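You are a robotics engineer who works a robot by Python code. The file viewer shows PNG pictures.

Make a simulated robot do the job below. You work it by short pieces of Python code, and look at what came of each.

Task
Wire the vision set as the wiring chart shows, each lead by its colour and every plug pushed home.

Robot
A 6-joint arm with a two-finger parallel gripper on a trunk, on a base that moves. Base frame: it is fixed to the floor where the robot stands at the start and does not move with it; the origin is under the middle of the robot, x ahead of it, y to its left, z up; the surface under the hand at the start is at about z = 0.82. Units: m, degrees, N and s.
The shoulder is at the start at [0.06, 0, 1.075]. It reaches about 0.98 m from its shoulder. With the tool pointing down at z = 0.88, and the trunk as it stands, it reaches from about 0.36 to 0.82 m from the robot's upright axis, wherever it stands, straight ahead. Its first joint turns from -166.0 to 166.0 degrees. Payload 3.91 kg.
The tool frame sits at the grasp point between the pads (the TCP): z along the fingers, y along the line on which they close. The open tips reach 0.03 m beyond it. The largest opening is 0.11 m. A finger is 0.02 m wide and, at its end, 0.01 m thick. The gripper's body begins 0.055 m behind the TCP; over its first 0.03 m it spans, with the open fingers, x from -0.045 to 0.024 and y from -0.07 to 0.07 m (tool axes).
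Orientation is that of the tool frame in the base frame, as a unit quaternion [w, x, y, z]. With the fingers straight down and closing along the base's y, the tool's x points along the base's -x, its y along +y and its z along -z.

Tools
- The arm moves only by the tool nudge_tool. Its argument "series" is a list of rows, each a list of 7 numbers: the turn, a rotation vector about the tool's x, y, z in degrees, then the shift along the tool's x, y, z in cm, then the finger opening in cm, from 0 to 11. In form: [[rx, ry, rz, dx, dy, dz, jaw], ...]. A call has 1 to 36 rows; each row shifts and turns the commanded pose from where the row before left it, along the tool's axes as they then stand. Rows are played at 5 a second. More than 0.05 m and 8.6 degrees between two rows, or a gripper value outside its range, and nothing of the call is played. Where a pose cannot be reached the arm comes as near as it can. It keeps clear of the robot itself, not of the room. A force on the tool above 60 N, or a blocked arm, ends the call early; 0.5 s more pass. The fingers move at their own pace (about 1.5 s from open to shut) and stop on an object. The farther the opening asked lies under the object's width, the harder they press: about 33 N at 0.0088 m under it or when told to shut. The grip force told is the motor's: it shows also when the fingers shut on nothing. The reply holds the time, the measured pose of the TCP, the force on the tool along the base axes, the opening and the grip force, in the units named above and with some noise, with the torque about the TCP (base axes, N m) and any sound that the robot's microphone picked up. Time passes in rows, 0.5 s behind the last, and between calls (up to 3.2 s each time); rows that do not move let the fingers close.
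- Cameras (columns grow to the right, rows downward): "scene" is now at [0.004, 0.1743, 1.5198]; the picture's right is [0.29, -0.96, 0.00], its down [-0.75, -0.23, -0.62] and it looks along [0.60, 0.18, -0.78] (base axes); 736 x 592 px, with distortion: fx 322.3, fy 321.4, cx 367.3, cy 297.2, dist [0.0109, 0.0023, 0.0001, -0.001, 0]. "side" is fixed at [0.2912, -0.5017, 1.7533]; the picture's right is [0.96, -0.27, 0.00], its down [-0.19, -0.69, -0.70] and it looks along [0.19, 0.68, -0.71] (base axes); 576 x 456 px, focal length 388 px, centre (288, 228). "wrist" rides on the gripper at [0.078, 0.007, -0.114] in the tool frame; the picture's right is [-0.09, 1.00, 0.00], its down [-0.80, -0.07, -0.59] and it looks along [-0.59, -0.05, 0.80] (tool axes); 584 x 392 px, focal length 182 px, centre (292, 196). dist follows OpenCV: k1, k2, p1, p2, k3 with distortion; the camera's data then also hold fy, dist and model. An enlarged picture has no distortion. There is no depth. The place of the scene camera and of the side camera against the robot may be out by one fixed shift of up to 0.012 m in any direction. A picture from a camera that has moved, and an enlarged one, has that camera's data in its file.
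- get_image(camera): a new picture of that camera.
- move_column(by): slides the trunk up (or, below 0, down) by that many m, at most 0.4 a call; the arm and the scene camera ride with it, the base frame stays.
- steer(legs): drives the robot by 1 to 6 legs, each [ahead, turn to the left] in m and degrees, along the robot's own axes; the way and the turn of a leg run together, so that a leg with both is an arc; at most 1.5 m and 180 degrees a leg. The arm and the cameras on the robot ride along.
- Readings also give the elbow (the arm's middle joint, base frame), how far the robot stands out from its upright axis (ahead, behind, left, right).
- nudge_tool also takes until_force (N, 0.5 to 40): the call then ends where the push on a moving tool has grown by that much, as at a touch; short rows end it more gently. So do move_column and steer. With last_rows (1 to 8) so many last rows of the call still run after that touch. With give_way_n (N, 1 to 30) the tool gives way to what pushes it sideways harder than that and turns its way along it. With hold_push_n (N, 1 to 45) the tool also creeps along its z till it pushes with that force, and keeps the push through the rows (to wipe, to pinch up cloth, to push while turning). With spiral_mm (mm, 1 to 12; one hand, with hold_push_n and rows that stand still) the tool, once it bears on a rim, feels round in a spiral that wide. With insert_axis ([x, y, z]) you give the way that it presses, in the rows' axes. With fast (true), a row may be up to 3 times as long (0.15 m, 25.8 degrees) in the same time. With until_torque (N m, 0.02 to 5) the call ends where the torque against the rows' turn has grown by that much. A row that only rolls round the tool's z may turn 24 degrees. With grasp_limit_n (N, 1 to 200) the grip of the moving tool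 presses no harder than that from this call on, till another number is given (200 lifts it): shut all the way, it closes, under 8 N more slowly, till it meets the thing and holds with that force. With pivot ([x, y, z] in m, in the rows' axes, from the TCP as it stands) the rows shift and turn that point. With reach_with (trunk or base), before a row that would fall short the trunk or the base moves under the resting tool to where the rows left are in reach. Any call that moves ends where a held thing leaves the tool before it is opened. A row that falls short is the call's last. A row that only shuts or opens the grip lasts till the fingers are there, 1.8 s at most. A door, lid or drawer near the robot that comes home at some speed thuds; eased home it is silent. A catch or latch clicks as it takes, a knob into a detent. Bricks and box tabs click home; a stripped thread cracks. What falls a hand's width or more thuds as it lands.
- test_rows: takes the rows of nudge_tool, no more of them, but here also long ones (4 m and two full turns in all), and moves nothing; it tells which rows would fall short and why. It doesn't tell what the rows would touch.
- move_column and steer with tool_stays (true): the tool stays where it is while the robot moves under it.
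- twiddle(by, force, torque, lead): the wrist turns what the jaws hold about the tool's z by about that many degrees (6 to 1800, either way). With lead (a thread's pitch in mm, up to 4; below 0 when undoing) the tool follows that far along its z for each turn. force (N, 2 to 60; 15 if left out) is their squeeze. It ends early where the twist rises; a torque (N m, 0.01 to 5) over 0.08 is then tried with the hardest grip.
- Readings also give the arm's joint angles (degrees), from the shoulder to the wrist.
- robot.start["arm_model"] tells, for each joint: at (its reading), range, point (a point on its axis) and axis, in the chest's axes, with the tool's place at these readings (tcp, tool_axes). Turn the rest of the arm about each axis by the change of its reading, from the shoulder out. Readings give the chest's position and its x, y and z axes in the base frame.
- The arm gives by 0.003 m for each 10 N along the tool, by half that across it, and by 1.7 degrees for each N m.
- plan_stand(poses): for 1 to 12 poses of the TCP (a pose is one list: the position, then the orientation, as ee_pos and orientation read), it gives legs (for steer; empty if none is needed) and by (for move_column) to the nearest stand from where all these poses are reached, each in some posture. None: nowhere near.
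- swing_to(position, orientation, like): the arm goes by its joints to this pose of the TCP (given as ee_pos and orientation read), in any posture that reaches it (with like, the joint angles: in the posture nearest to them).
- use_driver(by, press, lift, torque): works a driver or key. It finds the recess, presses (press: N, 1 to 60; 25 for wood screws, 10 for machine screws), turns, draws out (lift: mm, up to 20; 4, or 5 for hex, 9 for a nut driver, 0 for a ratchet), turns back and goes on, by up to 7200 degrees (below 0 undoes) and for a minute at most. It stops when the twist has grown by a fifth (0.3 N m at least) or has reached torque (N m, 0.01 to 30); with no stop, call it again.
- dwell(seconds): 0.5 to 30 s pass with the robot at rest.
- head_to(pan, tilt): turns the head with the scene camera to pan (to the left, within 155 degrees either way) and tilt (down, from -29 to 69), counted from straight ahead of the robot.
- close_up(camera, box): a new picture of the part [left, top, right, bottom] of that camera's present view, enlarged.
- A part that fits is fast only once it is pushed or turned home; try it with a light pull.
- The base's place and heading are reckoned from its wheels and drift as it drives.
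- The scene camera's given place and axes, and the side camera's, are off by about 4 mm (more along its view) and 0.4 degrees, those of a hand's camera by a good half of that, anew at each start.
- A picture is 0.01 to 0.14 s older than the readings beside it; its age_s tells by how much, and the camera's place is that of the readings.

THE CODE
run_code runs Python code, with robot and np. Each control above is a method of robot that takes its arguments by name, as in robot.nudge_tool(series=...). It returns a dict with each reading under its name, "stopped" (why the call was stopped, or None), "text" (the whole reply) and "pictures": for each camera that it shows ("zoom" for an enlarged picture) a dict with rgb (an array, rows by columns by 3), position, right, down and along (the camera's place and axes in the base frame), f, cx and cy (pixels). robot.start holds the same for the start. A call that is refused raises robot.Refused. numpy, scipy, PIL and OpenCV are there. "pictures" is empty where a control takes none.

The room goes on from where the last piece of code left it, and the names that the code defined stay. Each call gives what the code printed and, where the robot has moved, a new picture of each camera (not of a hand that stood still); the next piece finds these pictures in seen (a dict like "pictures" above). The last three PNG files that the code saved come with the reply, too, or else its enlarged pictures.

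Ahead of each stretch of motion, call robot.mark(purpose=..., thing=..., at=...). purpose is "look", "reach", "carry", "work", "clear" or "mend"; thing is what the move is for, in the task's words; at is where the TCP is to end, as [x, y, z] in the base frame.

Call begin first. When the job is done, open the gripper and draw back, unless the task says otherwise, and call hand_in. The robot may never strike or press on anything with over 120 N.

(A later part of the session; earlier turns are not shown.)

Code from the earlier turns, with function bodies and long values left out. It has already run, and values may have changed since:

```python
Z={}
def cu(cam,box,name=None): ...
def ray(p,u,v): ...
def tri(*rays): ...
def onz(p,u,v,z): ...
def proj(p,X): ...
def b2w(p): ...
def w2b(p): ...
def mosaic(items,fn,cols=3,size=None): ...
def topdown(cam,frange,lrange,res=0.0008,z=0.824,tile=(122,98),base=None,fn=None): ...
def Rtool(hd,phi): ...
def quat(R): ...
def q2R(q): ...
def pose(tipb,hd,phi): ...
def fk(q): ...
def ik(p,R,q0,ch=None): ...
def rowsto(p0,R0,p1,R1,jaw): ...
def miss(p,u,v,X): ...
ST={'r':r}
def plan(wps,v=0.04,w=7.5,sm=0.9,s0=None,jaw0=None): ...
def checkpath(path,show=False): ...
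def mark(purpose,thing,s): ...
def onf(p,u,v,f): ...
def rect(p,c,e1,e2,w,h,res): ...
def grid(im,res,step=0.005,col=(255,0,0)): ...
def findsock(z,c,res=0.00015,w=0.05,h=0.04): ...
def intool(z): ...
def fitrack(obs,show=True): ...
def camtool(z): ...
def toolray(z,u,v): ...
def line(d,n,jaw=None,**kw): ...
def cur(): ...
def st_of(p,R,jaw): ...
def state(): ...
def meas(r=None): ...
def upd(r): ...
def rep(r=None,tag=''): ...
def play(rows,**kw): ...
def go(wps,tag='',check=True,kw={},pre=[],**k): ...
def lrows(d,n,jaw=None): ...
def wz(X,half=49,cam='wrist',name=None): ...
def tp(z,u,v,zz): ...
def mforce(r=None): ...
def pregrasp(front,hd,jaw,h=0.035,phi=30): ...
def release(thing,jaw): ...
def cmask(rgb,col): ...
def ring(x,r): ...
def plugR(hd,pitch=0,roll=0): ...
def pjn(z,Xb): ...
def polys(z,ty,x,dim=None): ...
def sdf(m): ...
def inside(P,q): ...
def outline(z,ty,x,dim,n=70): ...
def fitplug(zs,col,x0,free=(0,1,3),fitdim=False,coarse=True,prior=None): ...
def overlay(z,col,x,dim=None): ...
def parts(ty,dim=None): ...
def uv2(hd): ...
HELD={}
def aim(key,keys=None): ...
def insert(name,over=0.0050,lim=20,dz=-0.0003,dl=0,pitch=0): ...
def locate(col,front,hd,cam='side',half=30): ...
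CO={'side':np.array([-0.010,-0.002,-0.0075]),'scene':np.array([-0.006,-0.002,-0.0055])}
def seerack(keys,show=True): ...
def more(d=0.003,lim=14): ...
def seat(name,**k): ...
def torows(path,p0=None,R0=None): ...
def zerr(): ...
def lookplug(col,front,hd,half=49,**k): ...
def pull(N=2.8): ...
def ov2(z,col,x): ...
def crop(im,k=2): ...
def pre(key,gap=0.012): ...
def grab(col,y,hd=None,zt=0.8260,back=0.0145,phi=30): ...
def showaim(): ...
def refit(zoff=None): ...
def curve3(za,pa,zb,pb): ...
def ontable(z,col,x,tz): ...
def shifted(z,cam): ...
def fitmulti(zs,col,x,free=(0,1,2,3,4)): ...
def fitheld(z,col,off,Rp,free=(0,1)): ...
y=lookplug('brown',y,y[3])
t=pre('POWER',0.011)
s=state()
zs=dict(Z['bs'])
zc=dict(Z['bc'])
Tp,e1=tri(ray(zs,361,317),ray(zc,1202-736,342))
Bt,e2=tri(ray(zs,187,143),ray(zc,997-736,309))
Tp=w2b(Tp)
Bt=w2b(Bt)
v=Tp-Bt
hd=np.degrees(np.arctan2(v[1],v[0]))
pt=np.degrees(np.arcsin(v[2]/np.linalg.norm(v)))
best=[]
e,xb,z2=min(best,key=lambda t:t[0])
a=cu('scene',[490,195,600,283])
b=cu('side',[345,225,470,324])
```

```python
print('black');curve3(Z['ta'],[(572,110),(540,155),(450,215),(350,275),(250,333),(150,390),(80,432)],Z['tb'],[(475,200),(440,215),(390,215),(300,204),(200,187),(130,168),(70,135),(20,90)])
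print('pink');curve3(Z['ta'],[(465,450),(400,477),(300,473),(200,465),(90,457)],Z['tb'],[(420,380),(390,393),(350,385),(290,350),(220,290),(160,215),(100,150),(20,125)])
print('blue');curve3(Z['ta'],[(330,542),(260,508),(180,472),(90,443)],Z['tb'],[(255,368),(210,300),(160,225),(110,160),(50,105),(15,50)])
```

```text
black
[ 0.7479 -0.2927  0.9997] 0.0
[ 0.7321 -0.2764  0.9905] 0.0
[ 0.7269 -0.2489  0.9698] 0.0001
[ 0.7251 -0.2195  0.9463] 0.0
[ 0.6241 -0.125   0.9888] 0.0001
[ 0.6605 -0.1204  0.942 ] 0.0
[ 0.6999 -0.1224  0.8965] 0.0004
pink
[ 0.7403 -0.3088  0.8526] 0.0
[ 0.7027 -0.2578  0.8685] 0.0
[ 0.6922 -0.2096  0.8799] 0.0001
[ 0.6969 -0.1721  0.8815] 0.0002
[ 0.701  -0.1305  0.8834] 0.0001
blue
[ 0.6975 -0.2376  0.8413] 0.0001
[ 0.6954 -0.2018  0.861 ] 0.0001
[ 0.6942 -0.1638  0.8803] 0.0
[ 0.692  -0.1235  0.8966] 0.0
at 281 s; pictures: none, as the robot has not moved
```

```python
xb=np.array([0.7030,-0.2810,0.8294,-86,-12,-6]);c=xb[:3]-plugR(-86,-12)@np.array([0.0155,0,0.001]);print(c)
g=[c[0]-0.002,c[1],0.866,-86,18,2.4]
w=release('brown plug',2.4);mark('reach','blue plug',g)
go([w,(0.70,0.215,0.965,-5,30,2.4,0.03),(0.57,0.0,1.0,-45,25,2.4),(0.585,-0.235,0.925,-84,18,2.4),(0.64,c[1],0.872,-86,18,2.4,0.025),g+[0.015]],'pre')
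zw=wz(c,49);mosaic([ov2(zw,'blue',xb+[0,0,-zerr(),0,0,0])],'a.png')
```

```text
[ 0.7019 -0.2657  0.8316]
rows 28 ikerr 0.0 maxstep 5 min|q6| 28 max [ 29.  44.   0. 110.  21.  62.  67.]
pre cmd [ 0.6999 -0.2657  0.866 ] hd -86.0 phi 18.0 | raw [-1.5 -1.9 -0.7] [ 0.1 -0. ] cam [-0.2 -1.5 -1.2] jaw 2.42 F [-0.7  0.1  0.2] T [ 0.03 -0.04 -0.03] grip 0.1 |
at 287 s; pictures: scene, wrist, side, a.png
```

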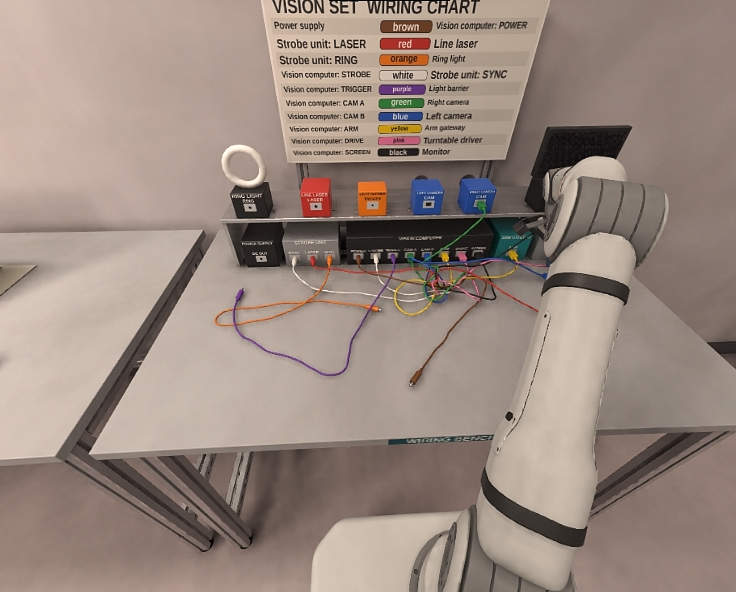

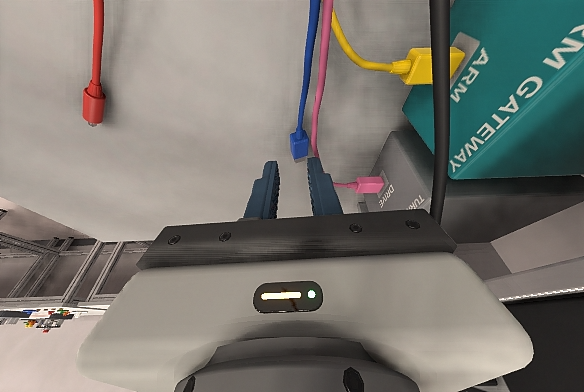

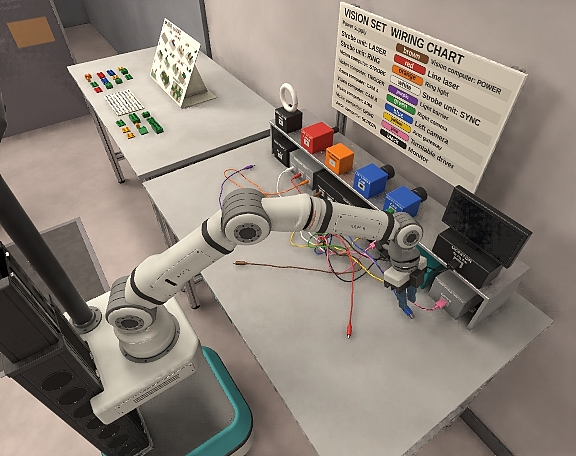

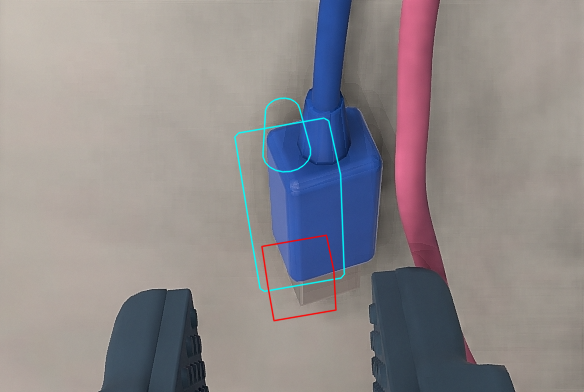

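```python
zs=wz(c-CO['side']+[0.015,-0.005,0],24,'side');zs2=shifted(zs,'side')
x0=np.array([0.708,-0.281,0.8294-zerr(),-92,-12,-20]);out=[]
for ro in (-10,-25,-40):
    x0[5]=ro;xb,zz=fitmulti([zw,zs2],'blue',x0,free=(0,1,3,4,5));out.append((xb,zz))
xb,zz=out[1]
mosaic([ov2(zz[0],'blue',xb),ov2(zz[1],'blue',xb)],'a.png',cols=2)
m=cmask(zw['rgb'],'pink');mb=cmask(zw['rgb'],'blue')
for v in (10,50,100,150,200): print(v,m[v].sum(),(m[v]*np.arange(584)).sum()/m[v].sum(),mb[v].sum())
```

```text
view off [-5.2 -0.7  0. ]
[  0.7079  -0.2781   0.8303 -87.5108 -18.1115 -10.8267] e 2.72
[  0.7078  -0.2777   0.8303 -87.6971 -17.8804 -12.0216] e 0.78
[  0.7078  -0.2777   0.8303 -87.7134 -17.8803 -12.0222] e 0.80
view off [-2.8  0.4  0. ]
[  0.7076  -0.2791   0.8303 -88.6158 -11.5927 -13.1416] e 1.03
[  0.7075  -0.279    0.8303 -88.7486 -12.7337 -13.044 ] e 0.85
[  0.7077  -0.2786   0.8303 -88.2767 -13.3979 -12.892 ] e 0.73
view off [-7.3 -1.5  0. ]
[  0.7085  -0.2776   0.8303 -87.1339 -14.5277 -59.5835] e 1.43
[  0.7085  -0.2776   0.8303 -87.1453 -14.5636 -59.5385] e 1.43
[  0.7085  -0.2776   0.8303 -87.1473 -14.6031 -59.5325] e 1.43
10 36.543793 419.0772451284148 30.620953
50 34.517647 414.90987470677766 28.522987
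100 32.66732 413.162943371592 38.940678
150 31.099346 410.3045542424864 108.71739
200 29.779085 411.563649528301 99.5066
at 287 s; pictures: a.png
```

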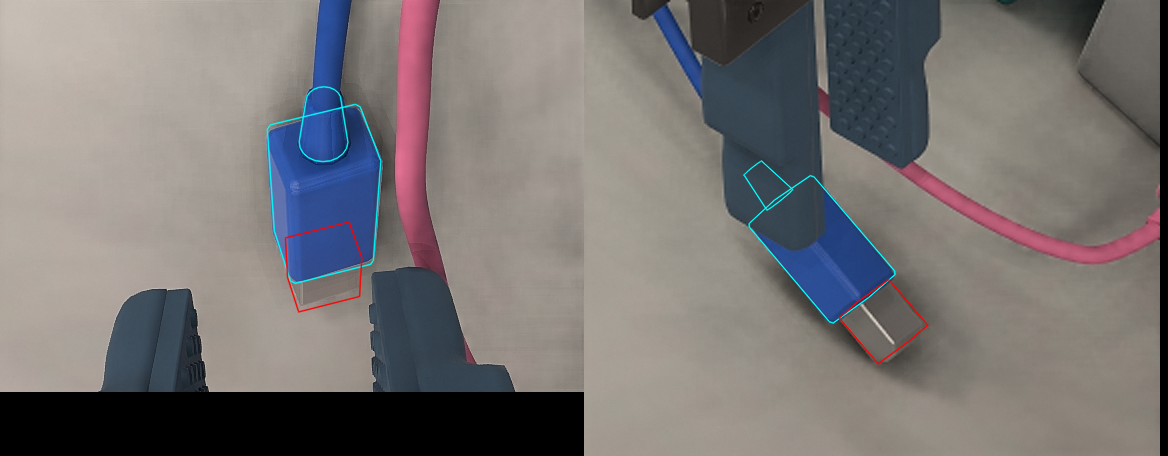

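```python
o,d=ray(zw,328,50);print('blue',w2b(o+d*0.163))
for u,v,w_ in [(419,10,36.5),(415,50,34.5),(413,100,32.7),(410.3,150,31.1),(411.6,200,29.8),(424,245,28.8)]:
    o,d=ray(zw,u,v);print('pink',w2b(o+d*0.163*28.5/w_))
curve3.__globals__['CO']['none']=np.zeros(3)
for uv in [(410.3,150),(411.6,200),(424,245)]:
    c_=[tri(ray(zw,*uv),ray(dict(zs2,position=zs2['position']+b2w([0.003,0,0])),330+t_*(460-330),168+t_*(245-168))) for t_ in np.linspace(-1.2,1.2,97)];i=np.argmin([x[1][0] for x in c_]);print(w2b(c_[i][0]),c_[i][1][0])
Rp=plugR(xb[3],xb[4]);print('rear top',xb[:3]+Rp@[-0.028,0,0.008],'grip',xb[:3]-Rp@[0.0155,0,0.001],state())
```

```text
blue [ 0.7069 -0.2328  0.8416]
pink [ 0.7145 -0.2102  0.8707]
pink [ 0.7151 -0.2175  0.8665]
pink [ 0.716  -0.2262  0.8634]
pink [ 0.7166 -0.2353  0.861 ]
pink [ 0.7177 -0.2443  0.8599]
pink [ 0.7201 -0.2524  0.86  ]
[ 0.7177 -0.24    0.8547] 5.303555817569055e-05
[ 0.7183 -0.247   0.8566] 2.493989939800025e-05
[ 0.7208 -0.2556  0.8565] 3.653706520760135e-05
rear top [ 0.7069 -0.2532  0.8446] grip [ 0.7072 -0.2633  0.8329] [  0.6999  -0.2657   0.866  -86.      18.       2.4   ]
at 287 s; pictures: none, as the robot has not moved
```

```python
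ph=16.6;hd=-88.3;Rp=plugR(hd,-13.4);c=xb[:3]-Rp@np.array([0.0160,0,0.001]);print(c)
g=[*c,hd,ph,2.4];mark('reach','blue plug',g)
r=go([(0.702,-0.287,0.861,hd,ph,2.4),(0.706,-0.288,0.836,hd,ph,2.4),g],'down',v=0.007,sm=0.7,kw=dict(until_force=6))
zw=wz(c,49);mosaic([ov2(zw,'blue',xb),wz(c-CO['side']+[0.015,-0.005,0],24,'side')['rgb']],'a.png',cols=2)
```

```text
[ 0.7072 -0.2628  0.8331]
rows 13 ikerr 0.0 maxstep 2 min|q6| 61 max [29. 49.  0. 65. 17. 64. 69.]
down cmd [ 0.7072 -0.2628  0.8331] hd -88.3 phi 16.6 | raw [-1.2 -1.1 -1.4] [ 0.  -0.1] cam [ 0.3 -2.3 -1.9] jaw 2.42 F [-0.7  0.1  1.4] T [ 0.03 -0.06 -0.02] grip 0.1 |
at 291 s; pictures: scene, wrist, side, a.png
```

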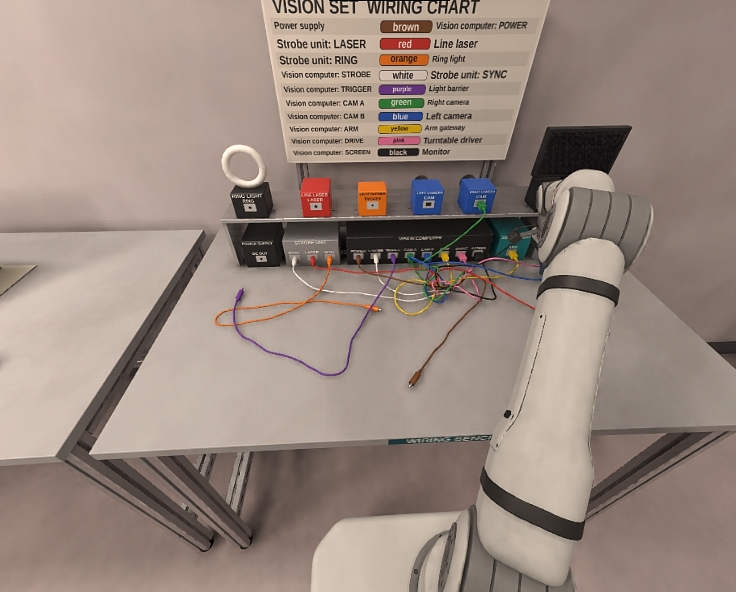

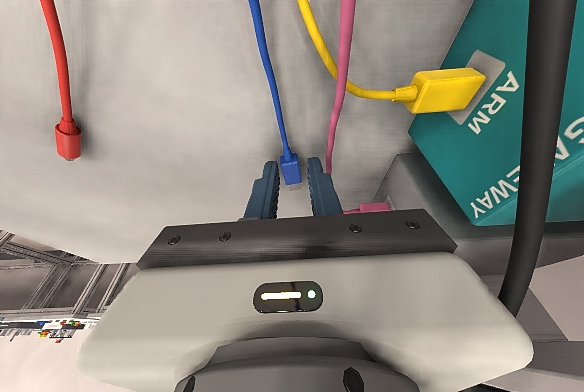

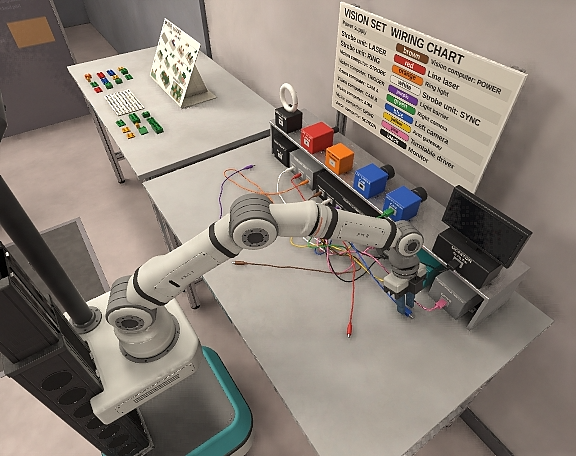

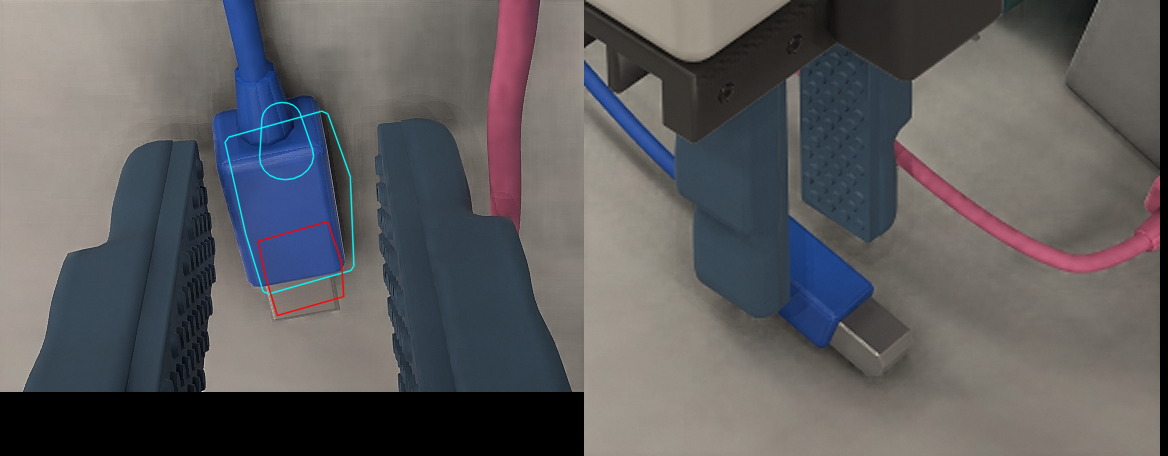

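```python
zs=wz(c-CO['side']+[0.015,-0.005,0],24,'side');zs2=shifted(zs,'side')
for p0,z0 in [(0,0.8263),(-5,0.827),(-10,0.8283)]:
    x=np.array([0.7065,-0.288,z0-zerr(),-86,p0,-3]);y,_,e=fitplug([zw],'blue',x,free=(0,1,3,4,5),coarse=True);print(y,e)
    y2,_,e=fitplug([zw],'blue',y,free=(0,1,2,3,4,5),coarse=False);print('   ',y2,e)
x=np.array([0.7065,-0.288,0.8268-zerr(),-86,-4,-3]);y,_,e=fitplug([zw],'blue',x,free=(0,1,3,4,5),coarse=True)
mosaic([ov2(zw,'blue',y),ov2(zs2,'blue',y)],'a.png',cols=2)
```

```text
[  0.7066  -0.2816   0.8279 -84.8519  -1.2913  -5.0955] 1.2126407623291016
    [  0.7067  -0.2781   0.8307 -84.9793  -4.0161  -4.8256] 0.24640320241451263
[  0.7066  -0.2805   0.8286 -84.9863  -2.6496  -4.8703] 0.9508567452430725
    [  0.7067  -0.2781   0.8307 -84.9737  -4.0308  -4.8042] 0.24781381338834763
[  0.7066  -0.279    0.8299 -84.926   -3.5999  -4.8706] 0.3834664821624756
    [  0.7067  -0.2782   0.8306 -84.9902  -4.0119  -4.8643] 0.26458753645420074
at 291 s; pictures: a.png
```

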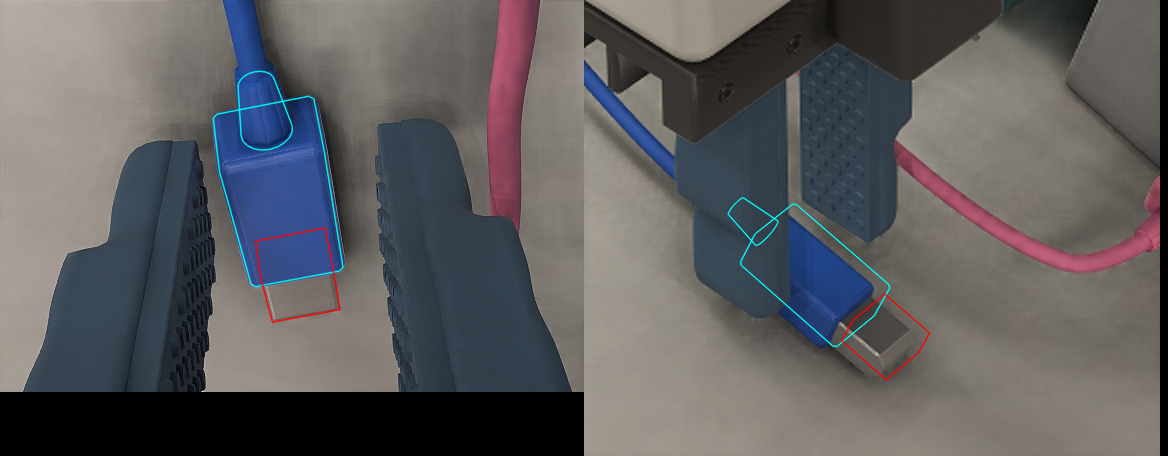

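```python
g=[0.7053,-0.2652,0.8282,-85.5,28,2.4];mark('reach','blue plug',g)
go([g],'adj',v=0.004,w=4,sm=0.6,check=False)
z0_=wz(state()[:3]);y0,_,e0=fitplug([z0_],'blue',[0.7066,-0.2805,0.8265-zerr(),-85,-2,-4],free=(0,1,3,4,5),coarse=True);print(y0,e0)
play(lrows((0,0,0),2,0));rep(tag='grip')
s=state();z=wz(s[:3]);Rp=plugR(s[3],-2);off=Rp.T@(y0[:3]-s[:3]);print('off before',off)
for zo in (off[2]-0.001,off[2],off[2]+0.001):
    o,a_,e,im=fitheld(z,'blue',np.array([off[0],0,zo]),Rp,(0,1,4));print(o,a_,e)
o,a_,e,im=fitheld(z,'blue',np.array([off[0],0,off[2]]),Rp,(0,1,4))
HELD.update(col='blue',off=o,z=z,ov=im,phi=30)
mosaic([crop(ov2(z0_,'blue',y0),1.5),crop(im,1.5),crop(z['rgb'],1.5)],'a.png',cols=3)
```

```text
adj cmd [ 0.7053 -0.2652  0.8282] hd -85.5 phi 28.0 | raw [ 1.  -1.7 -1.8] [-0.3 -0.3] cam [ 2.1 -1.1 -0.5] jaw 2.42 F [ 0.  -0.2  0.7] T [ 0.01 -0.06  0.  ] grip 0.1 | 
[  0.7047  -0.2795   0.8277 -84.5874  -0.7902  -0.4782] 0.4962720721960068
grip cmd [ 0.7053 -0.2652  0.8282] hd -85.5 phi 28.0 | raw [ 1.  -1.8 -2. ] [-0.1 -0.1] cam [ 0.4 -0.9 -0.3] jaw 1.47 F [-0.4  0.3  0.6] T [-0.01 -0.03 -0.02] grip 33.1 | mean force: [-0.58, -0.31, 0.17]
off before [ 0.0142 -0.0017  0.    ]
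[ 0.0177 -0.     -0.001 ] [0.     3.0101 0.    ] 0.6677922010421753
[0.0156 0.     0.    ] [0.     1.6035 0.    ] 0.6287598609924316
[0.0136 0.0001 0.001 ] [0.     0.5122 0.    ] 0.6482807397842407
at 294 s; pictures: scene, wrist, side, a.png
```

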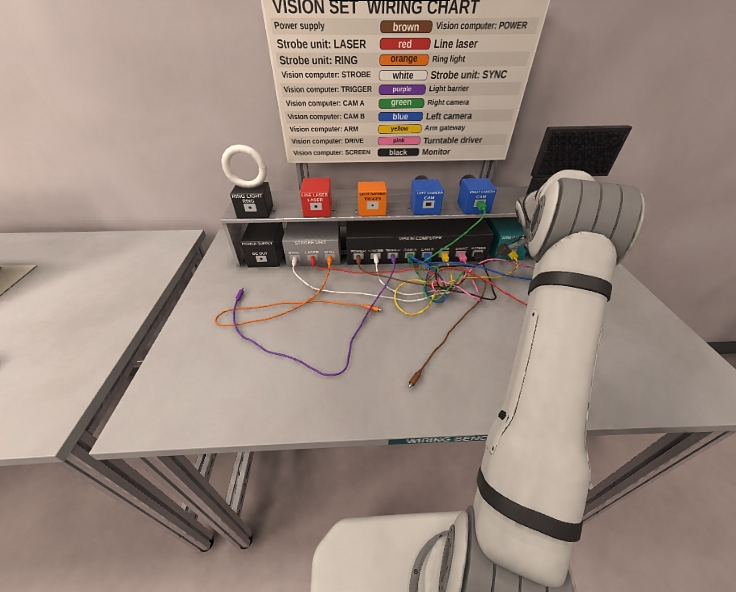

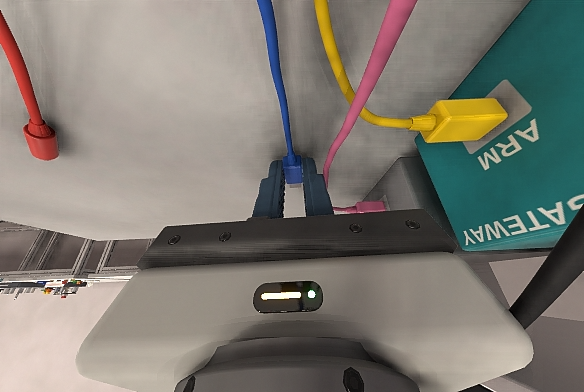

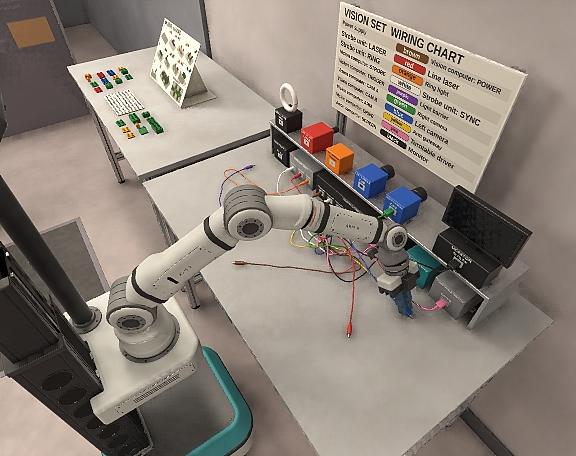

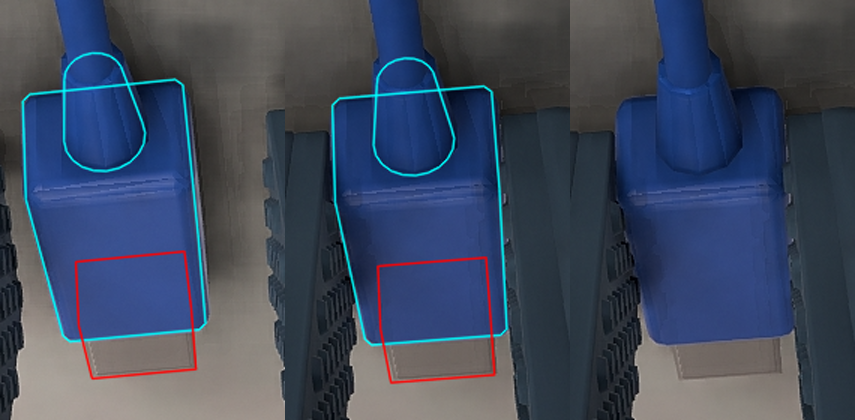

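```python
HELD['off']=np.array([0.0155,0,-0.0003]);HELD['phi']=28.5
t=pre('LCAM');s=state();mark('carry','blue plug to Left camera',t)
go([(0.695,-0.266,0.845,s[3],28,0,0.012),(0.635,-0.262,0.865,s[3],28,0,0.022),(0.62,-0.22,0.98,-68,28,0),(0.65,-0.08,1.05,-25,28.5,0),(0.70,0.045,1.035,-2,28.5,0),(t[0]-0.018,t[1],t[2]+0.004,0,28.5,0,0.022),t+[0.015]],'carry',v=0.03)
aim('LCAM');showaim()
```

```text
rows 25 ikerr 0.0 maxstep 8 min|q6| 45 max [26. 44.  0. 95. 32. 53. 80.]
carry cmd [0.7576 0.0586 1.0023] hd -0.0 phi 28.5 | raw [ 1.4 -1.6 -0.7] [-0.3  0.1] cam [ 2.   0.5 -0.4] jaw 1.47 F [ 0.3 -0.3  0.3] T [ 0.    0.   -0.01] grip 33.2 | 
seen ['BARRIER', 'LCAM']
socket LCAM [0.7978 0.0599 1.003 ] shift [-0.   1.3  1. ] yaw 0.25 roll -0.80 res 1.6
plug slip [0.1 0.1 0. ] pitch 0.1 e 0.63
at 299 s; pictures: scene, wrist, side, a.png
```

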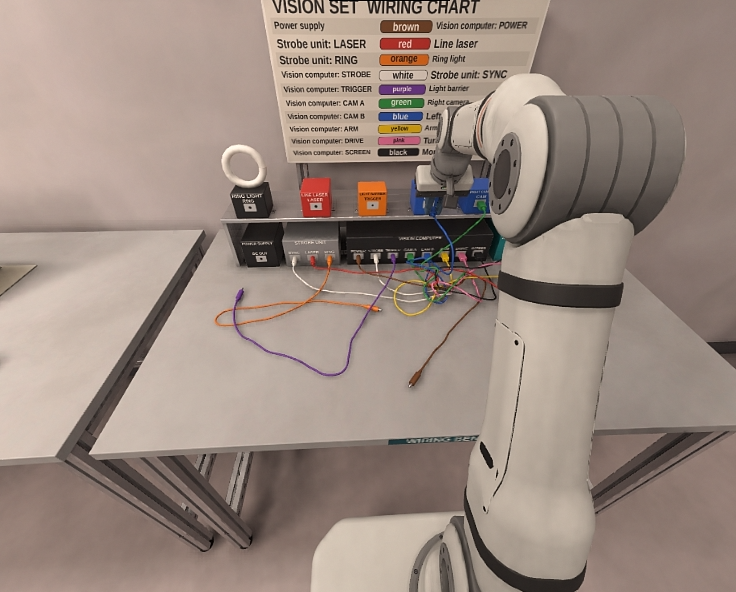

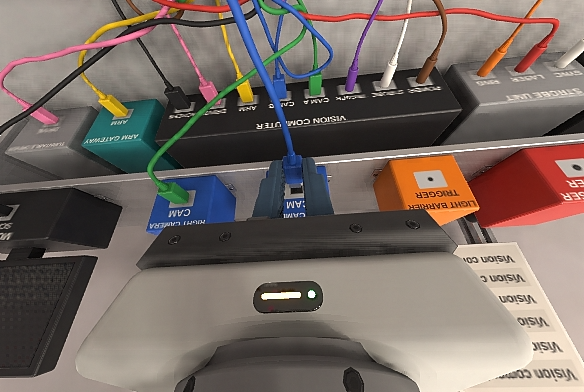

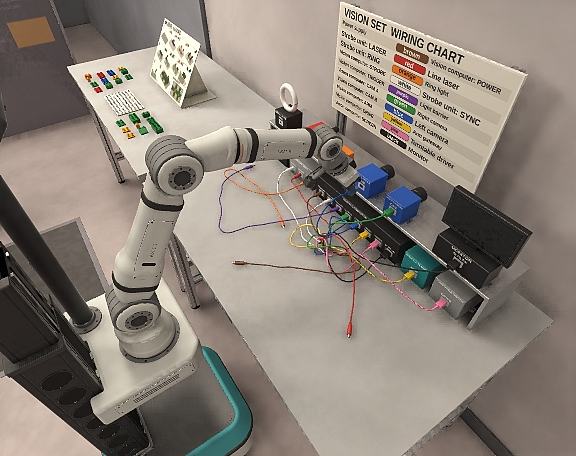

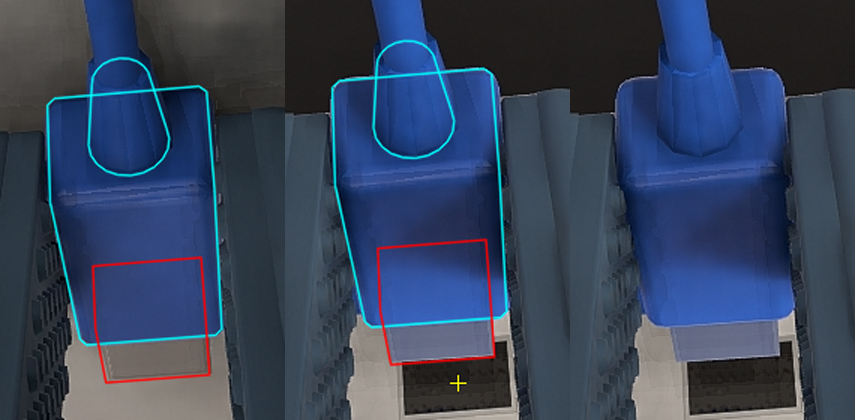

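```python
print(seat('Left camera CAM',dz=-0.0008,dl=-0.0002,over=0.0082))
a=cu('side',[280,190,420,300]);b=cu('scene',[380,205,500,325]);c_=cu('wrist',[100,0,420,130]);mosaic([a['rgb'],b['rgb'],c_['rgb'],ST['seat']],'a.png',cols=2)
```

```text
push cmd [0.7905 0.0596 1.0025] hd 0.3 phi 28.5 | raw [-5.8 -1.2 -2. ] [-0.1 -0.9] cam [-5.  -0.2 -0.9] jaw 1.47 F [-12.9   0.2  -2.5] T [0.01 0.39 0.04] grip 32.4 | heard: snap
depth vs home 2.7 mm snap True
pull cmd [0.7842 0.0596 1.0025] hd 0.3 phi 28.5 | raw [ 0.5 -1.2 -2.2] [-0.1 -0.2] cam [ 2.5 -1.2 -1. ] jaw 1.47 F [ 0.7 -0.7 -3.7] T [-0.01  0.08  0.  ] grip 33.1 | mean force: [0.7, -0.16, -3.98]
pull force [ 0.6 -0.4 -4. ]
pull force [ 4.3 -0.8 -4. ]
True
at 304 s; pictures: scene, wrist, side, a.png
```

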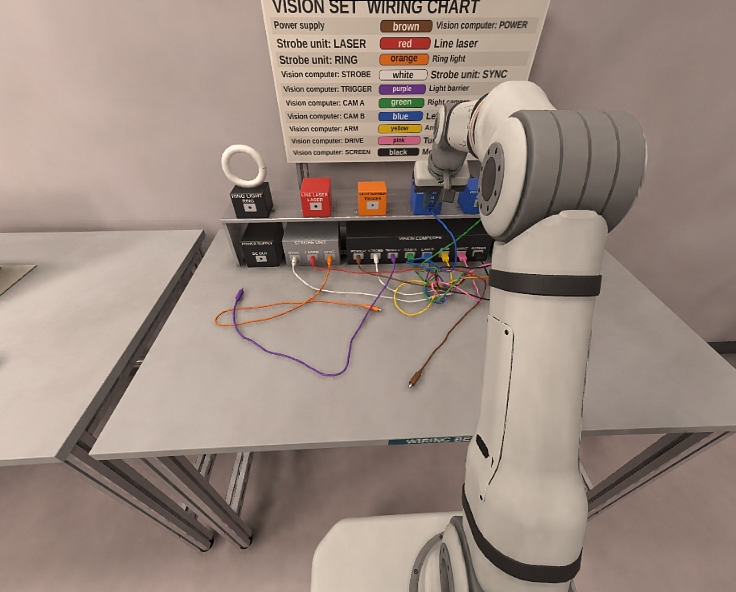

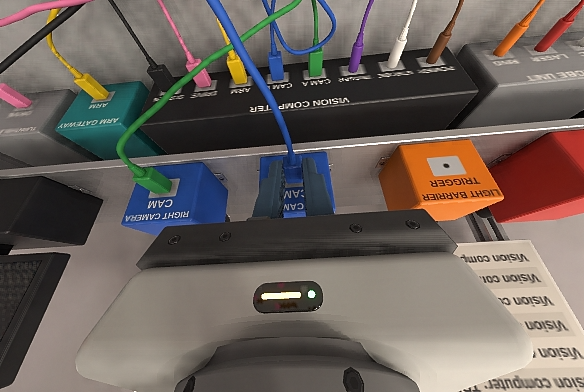

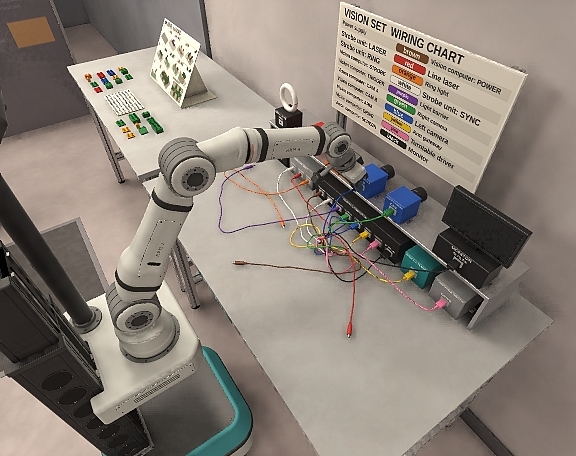

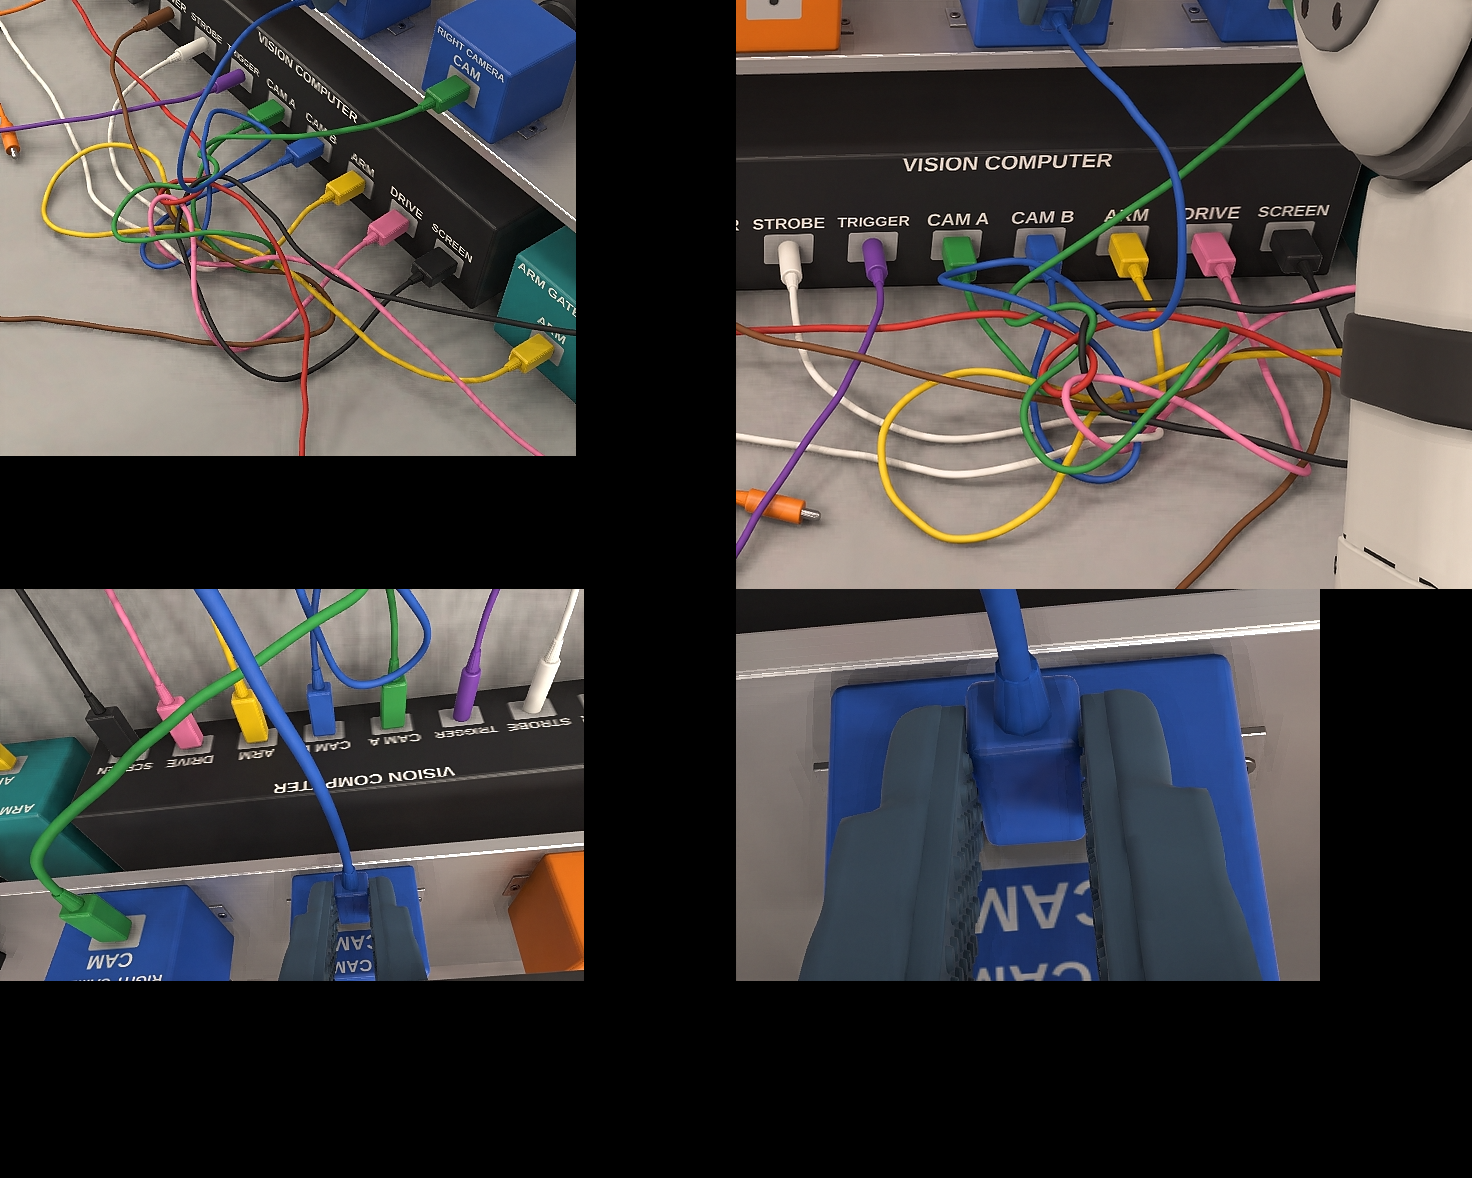

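```python
y=locate('red',[0.535,-0.235],-130,'side',half=24);ov=ST['ov'];zs=wz(y[:3]-CO['side']-uv2(y[3])*0.014,22,'side');Z['rs']=zs
g=pregrasp(y+[0.003,0,0,0,0,0],y[3],2.9)
w=release('blue plug',2.9);mark('reach','red plug',g)
go([w,(0.66,0.0,1.04,-25,30,2.9,0.03),(0.555,-0.185,0.93,-112,30,2.9),g+[0.02]],'pre')
zw=wz(y[:3]-uv2(y[3])*0.014,49);x0=y.copy();x0[2]=0.826-zerr()
yr,zz=fitmulti([zw,shifted(zs,'side')],'red',x0);mosaic([ov2(zz[0],'red',yr),ov2(zz[1],'red',yr)],'a.png',cols=2)
```

```text
located red [ 0.5263 -0.2338  0.826 ] hd -136.1 e 0.47
rows 24 ikerr 0.0 maxstep 9 min|q6| 46 max [ 26.  33.   0. 101.  34.  71. 124.]
pre cmd [ 0.5379 -0.2255  0.861 ] hd -136.1 phi 30.0 | raw [-0.3 -0.1 -1.6] [-0.2 -0.1] cam [-0.6 -1.2 -0.5] jaw 2.88 F [-0.3 -0.1 -0.1] T [-0.    0.02  0.05] grip 0.1 | 
view off [-5.7  0.8  0. ]
[   0.5324   -0.2343    0.8271 -135.758     2.305     0.    ] e 0.45
[   0.5322   -0.2344    0.8271 -135.7438    2.8617    0.    ] e 0.42
[   0.5322   -0.2345    0.8271 -135.7496    3.0645    0.    ] e 0.41
at 311 s; pictures: scene, wrist, side, a.png
```

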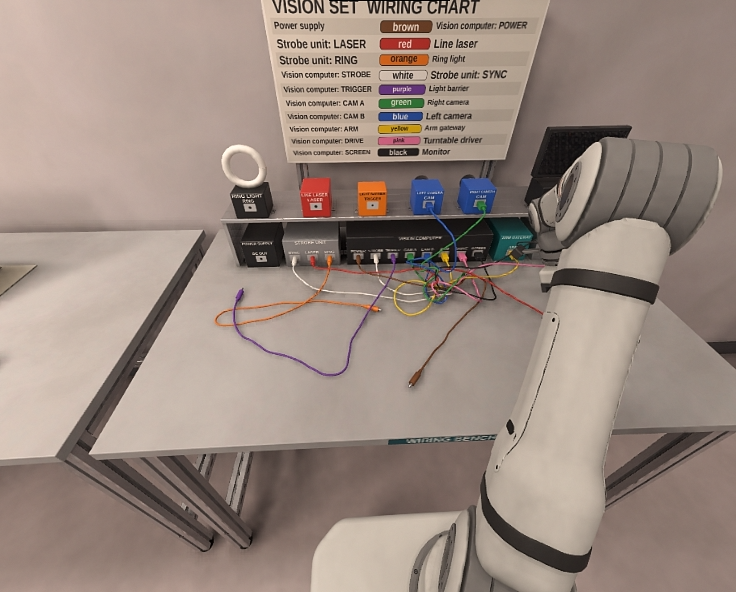

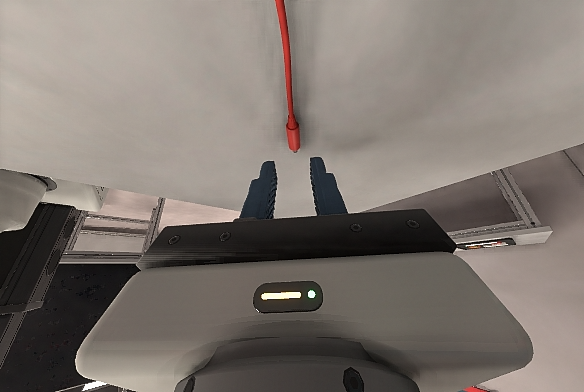

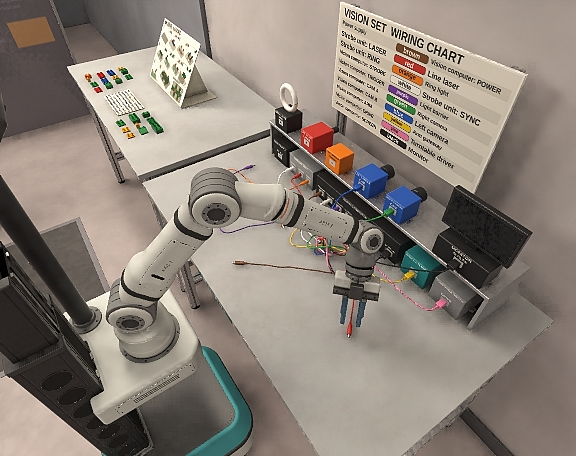

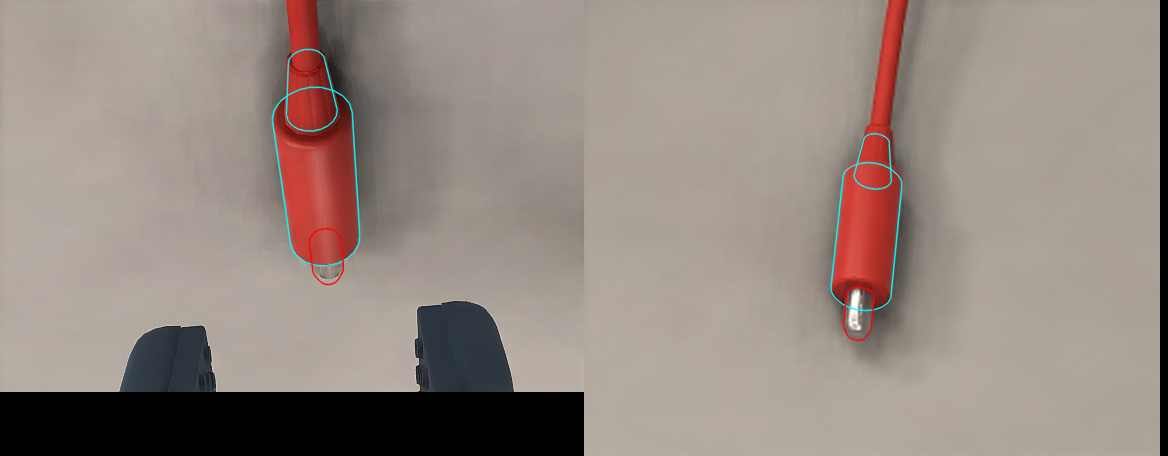

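```python
y=lookplug('red',yr,yr[3])
grab('red',y,back=0.0150)
t=pre('LASERL');s=state();mark('carry','red plug to Line laser',t)
go([(s[0]+0.002,s[1]+0.004,0.885,s[3]+3,30,0,0.02),(0.525,-0.06,0.99,-80,30,0),(0.60,0.17,1.02,-12,30,0),(0.70,0.30,1.01,10,30,0,0.025),(t[0]-0.018,t[1]-0.002,t[2]+0.002,3,30,0,0.014),t+[0.010]],'carry',v=0.034,w=7.8)
aim('LASERL');showaim()
a=cu('side',[280,160,420,290]);b=cu('scene',[400,205,580,325]);mosaic([a['rgb'],b['rgb']],'b.png',cols=2)
```

```text
plug red [ 0.5326 -0.2341  0.8271] hd -135.6 e 0.54
down cmd [ 0.5433 -0.2237  0.8271] hd -135.6 phi 30.0 | raw [-0.9 -2.5 -1.2] [-0.5  0. ] cam [ 0.3 -2.7  0.9] jaw 2.88 F [-0.6 -0.8 -0.1] T [ 0.01 -0.01  0.01] grip 0.1 | 
grip cmd [ 0.5433 -0.2237  0.8267] hd -135.6 phi 30.0 | raw [-1.  -0.9 -1. ] [-0. -0.] cam [ 0.5 -2.1 -0.1] jaw 1.06 F [-0.3 -0.1  0.2] T [ 0.01 -0.01 -0.03] grip 33.2 | mean force: [-0.12, -0.28, 0.3]
held [15.2  0.2  0. ] e 1.60 free z [12.7  0.3  1.4] e 1.42
rows 33 ikerr 0.0 maxstep 8 min|q6| 42 max [ 25.  35.   0. 114.  34.  72. 126.]
carry cmd [0.7606 0.3388 1.002 ] hd -0.0 phi 30.0 | raw [ 0.5 -2.1 -0.2] [-0.1 -0.2] cam [ 0.6 -0.6 -0.4] jaw 1.06 F [ 0.4 -1.1 -0.5] T [0.   0.01 0.05] grip 32.7 | 
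seen ['PSU', 'RINGL', 'LASERL', 'BARRIER']
socket LASERL [0.7981 0.34   1.001 ] shift [ 0.3  1.2 -1. ] yaw 0.38 roll 0.16 res 3.5
plug slip [ 1.5 -0.2  0. ] pitch 4.0 e 1.19
at 321 s; pictures: scene, wrist, side, a.png, b.png
```

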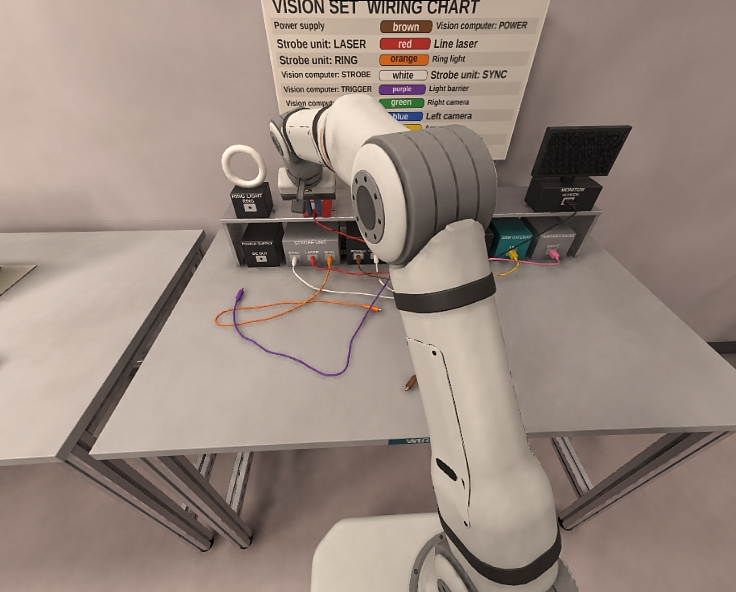

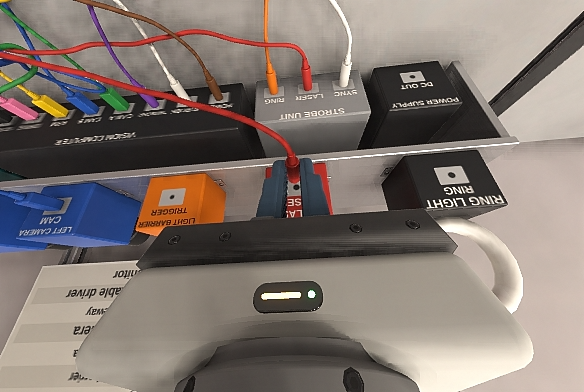

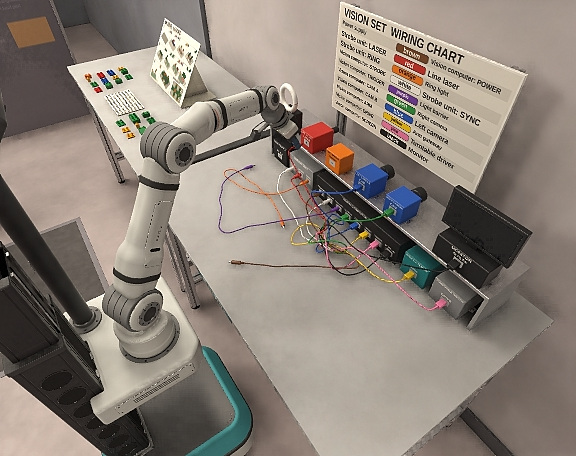

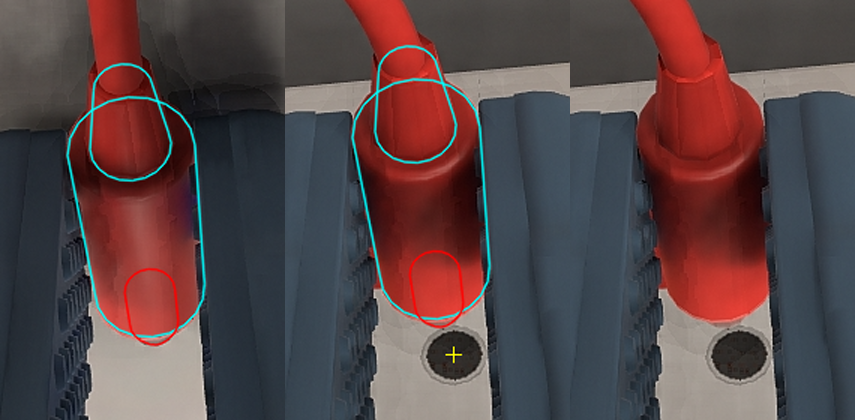

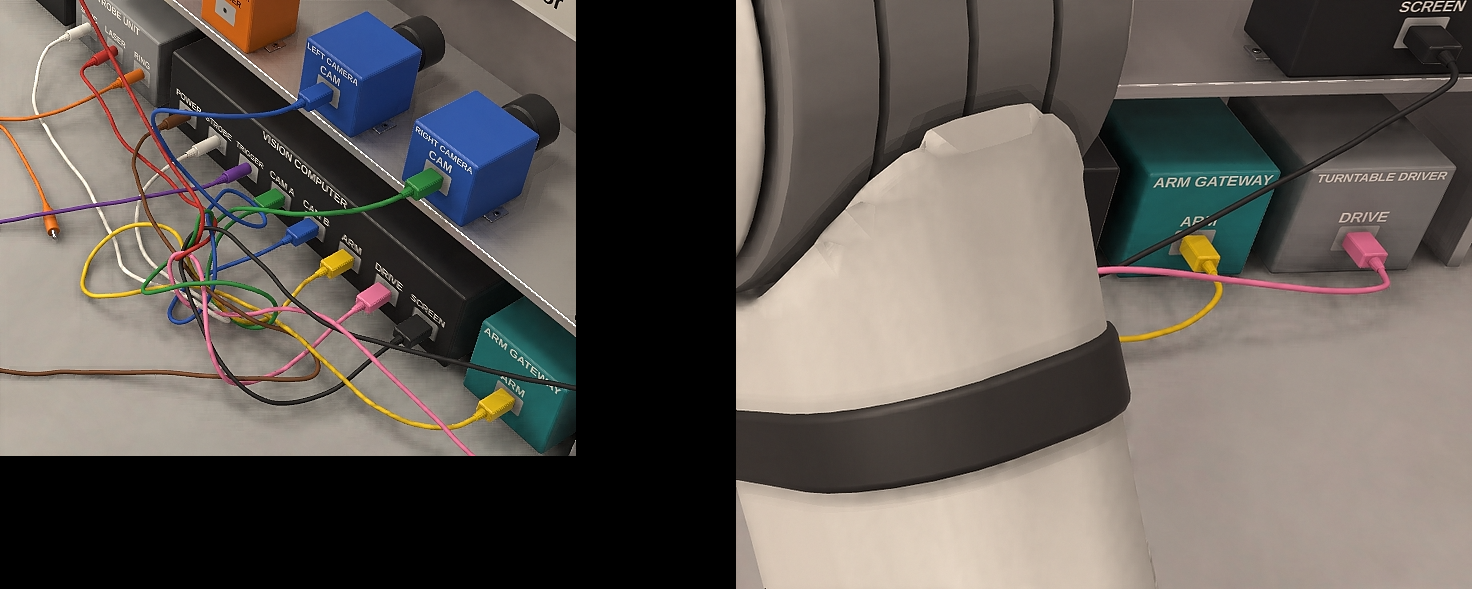

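```python
HELD['off']=np.array([0.0150,0,0.0002]);ST['lat']=0.0001
print(seat('Line laser LASER',dz=-0.0004,dl=-0.0002,over=0.0075))
y=locate('brown',[0.405,0.15],132,'side',half=24);mosaic([ST['seat'],ST['ov']],'a.png',cols=2)
```

```text
push cmd [0.7906 0.3397 1.0004] hd 0.4 phi 30.0 | raw [-7.1 -2.2  0.8] [-0.2 -0.9] cam [-4.8 -0.2  0.3] jaw 1.05 F [-19.4  -0.9  -2.4] T [-0.03  0.52 -0.05] grip 33.4 | heard: snap
depth vs home 1.1 mm snap True
pull cmd [0.7808 0.3396 1.0004] hd 0.4 phi 30.0 | raw [ 3.5 -2.5 -0.6] [-0.   0.4] cam [4.  0.6 0.3] jaw 1.05 F [ 6.8  0.1 -0.7] T [-0.04 -0.17  0.02] grip 32.8 | mean force: [6.3, 1.88, -0.86]
pull force [ 6.6 -0.2 -0.9]
True
located brown [0.3877 0.1552 0.826 ] hd 140.6 e 0.71
at 325 s; pictures: scene, wrist, side, a.png
```

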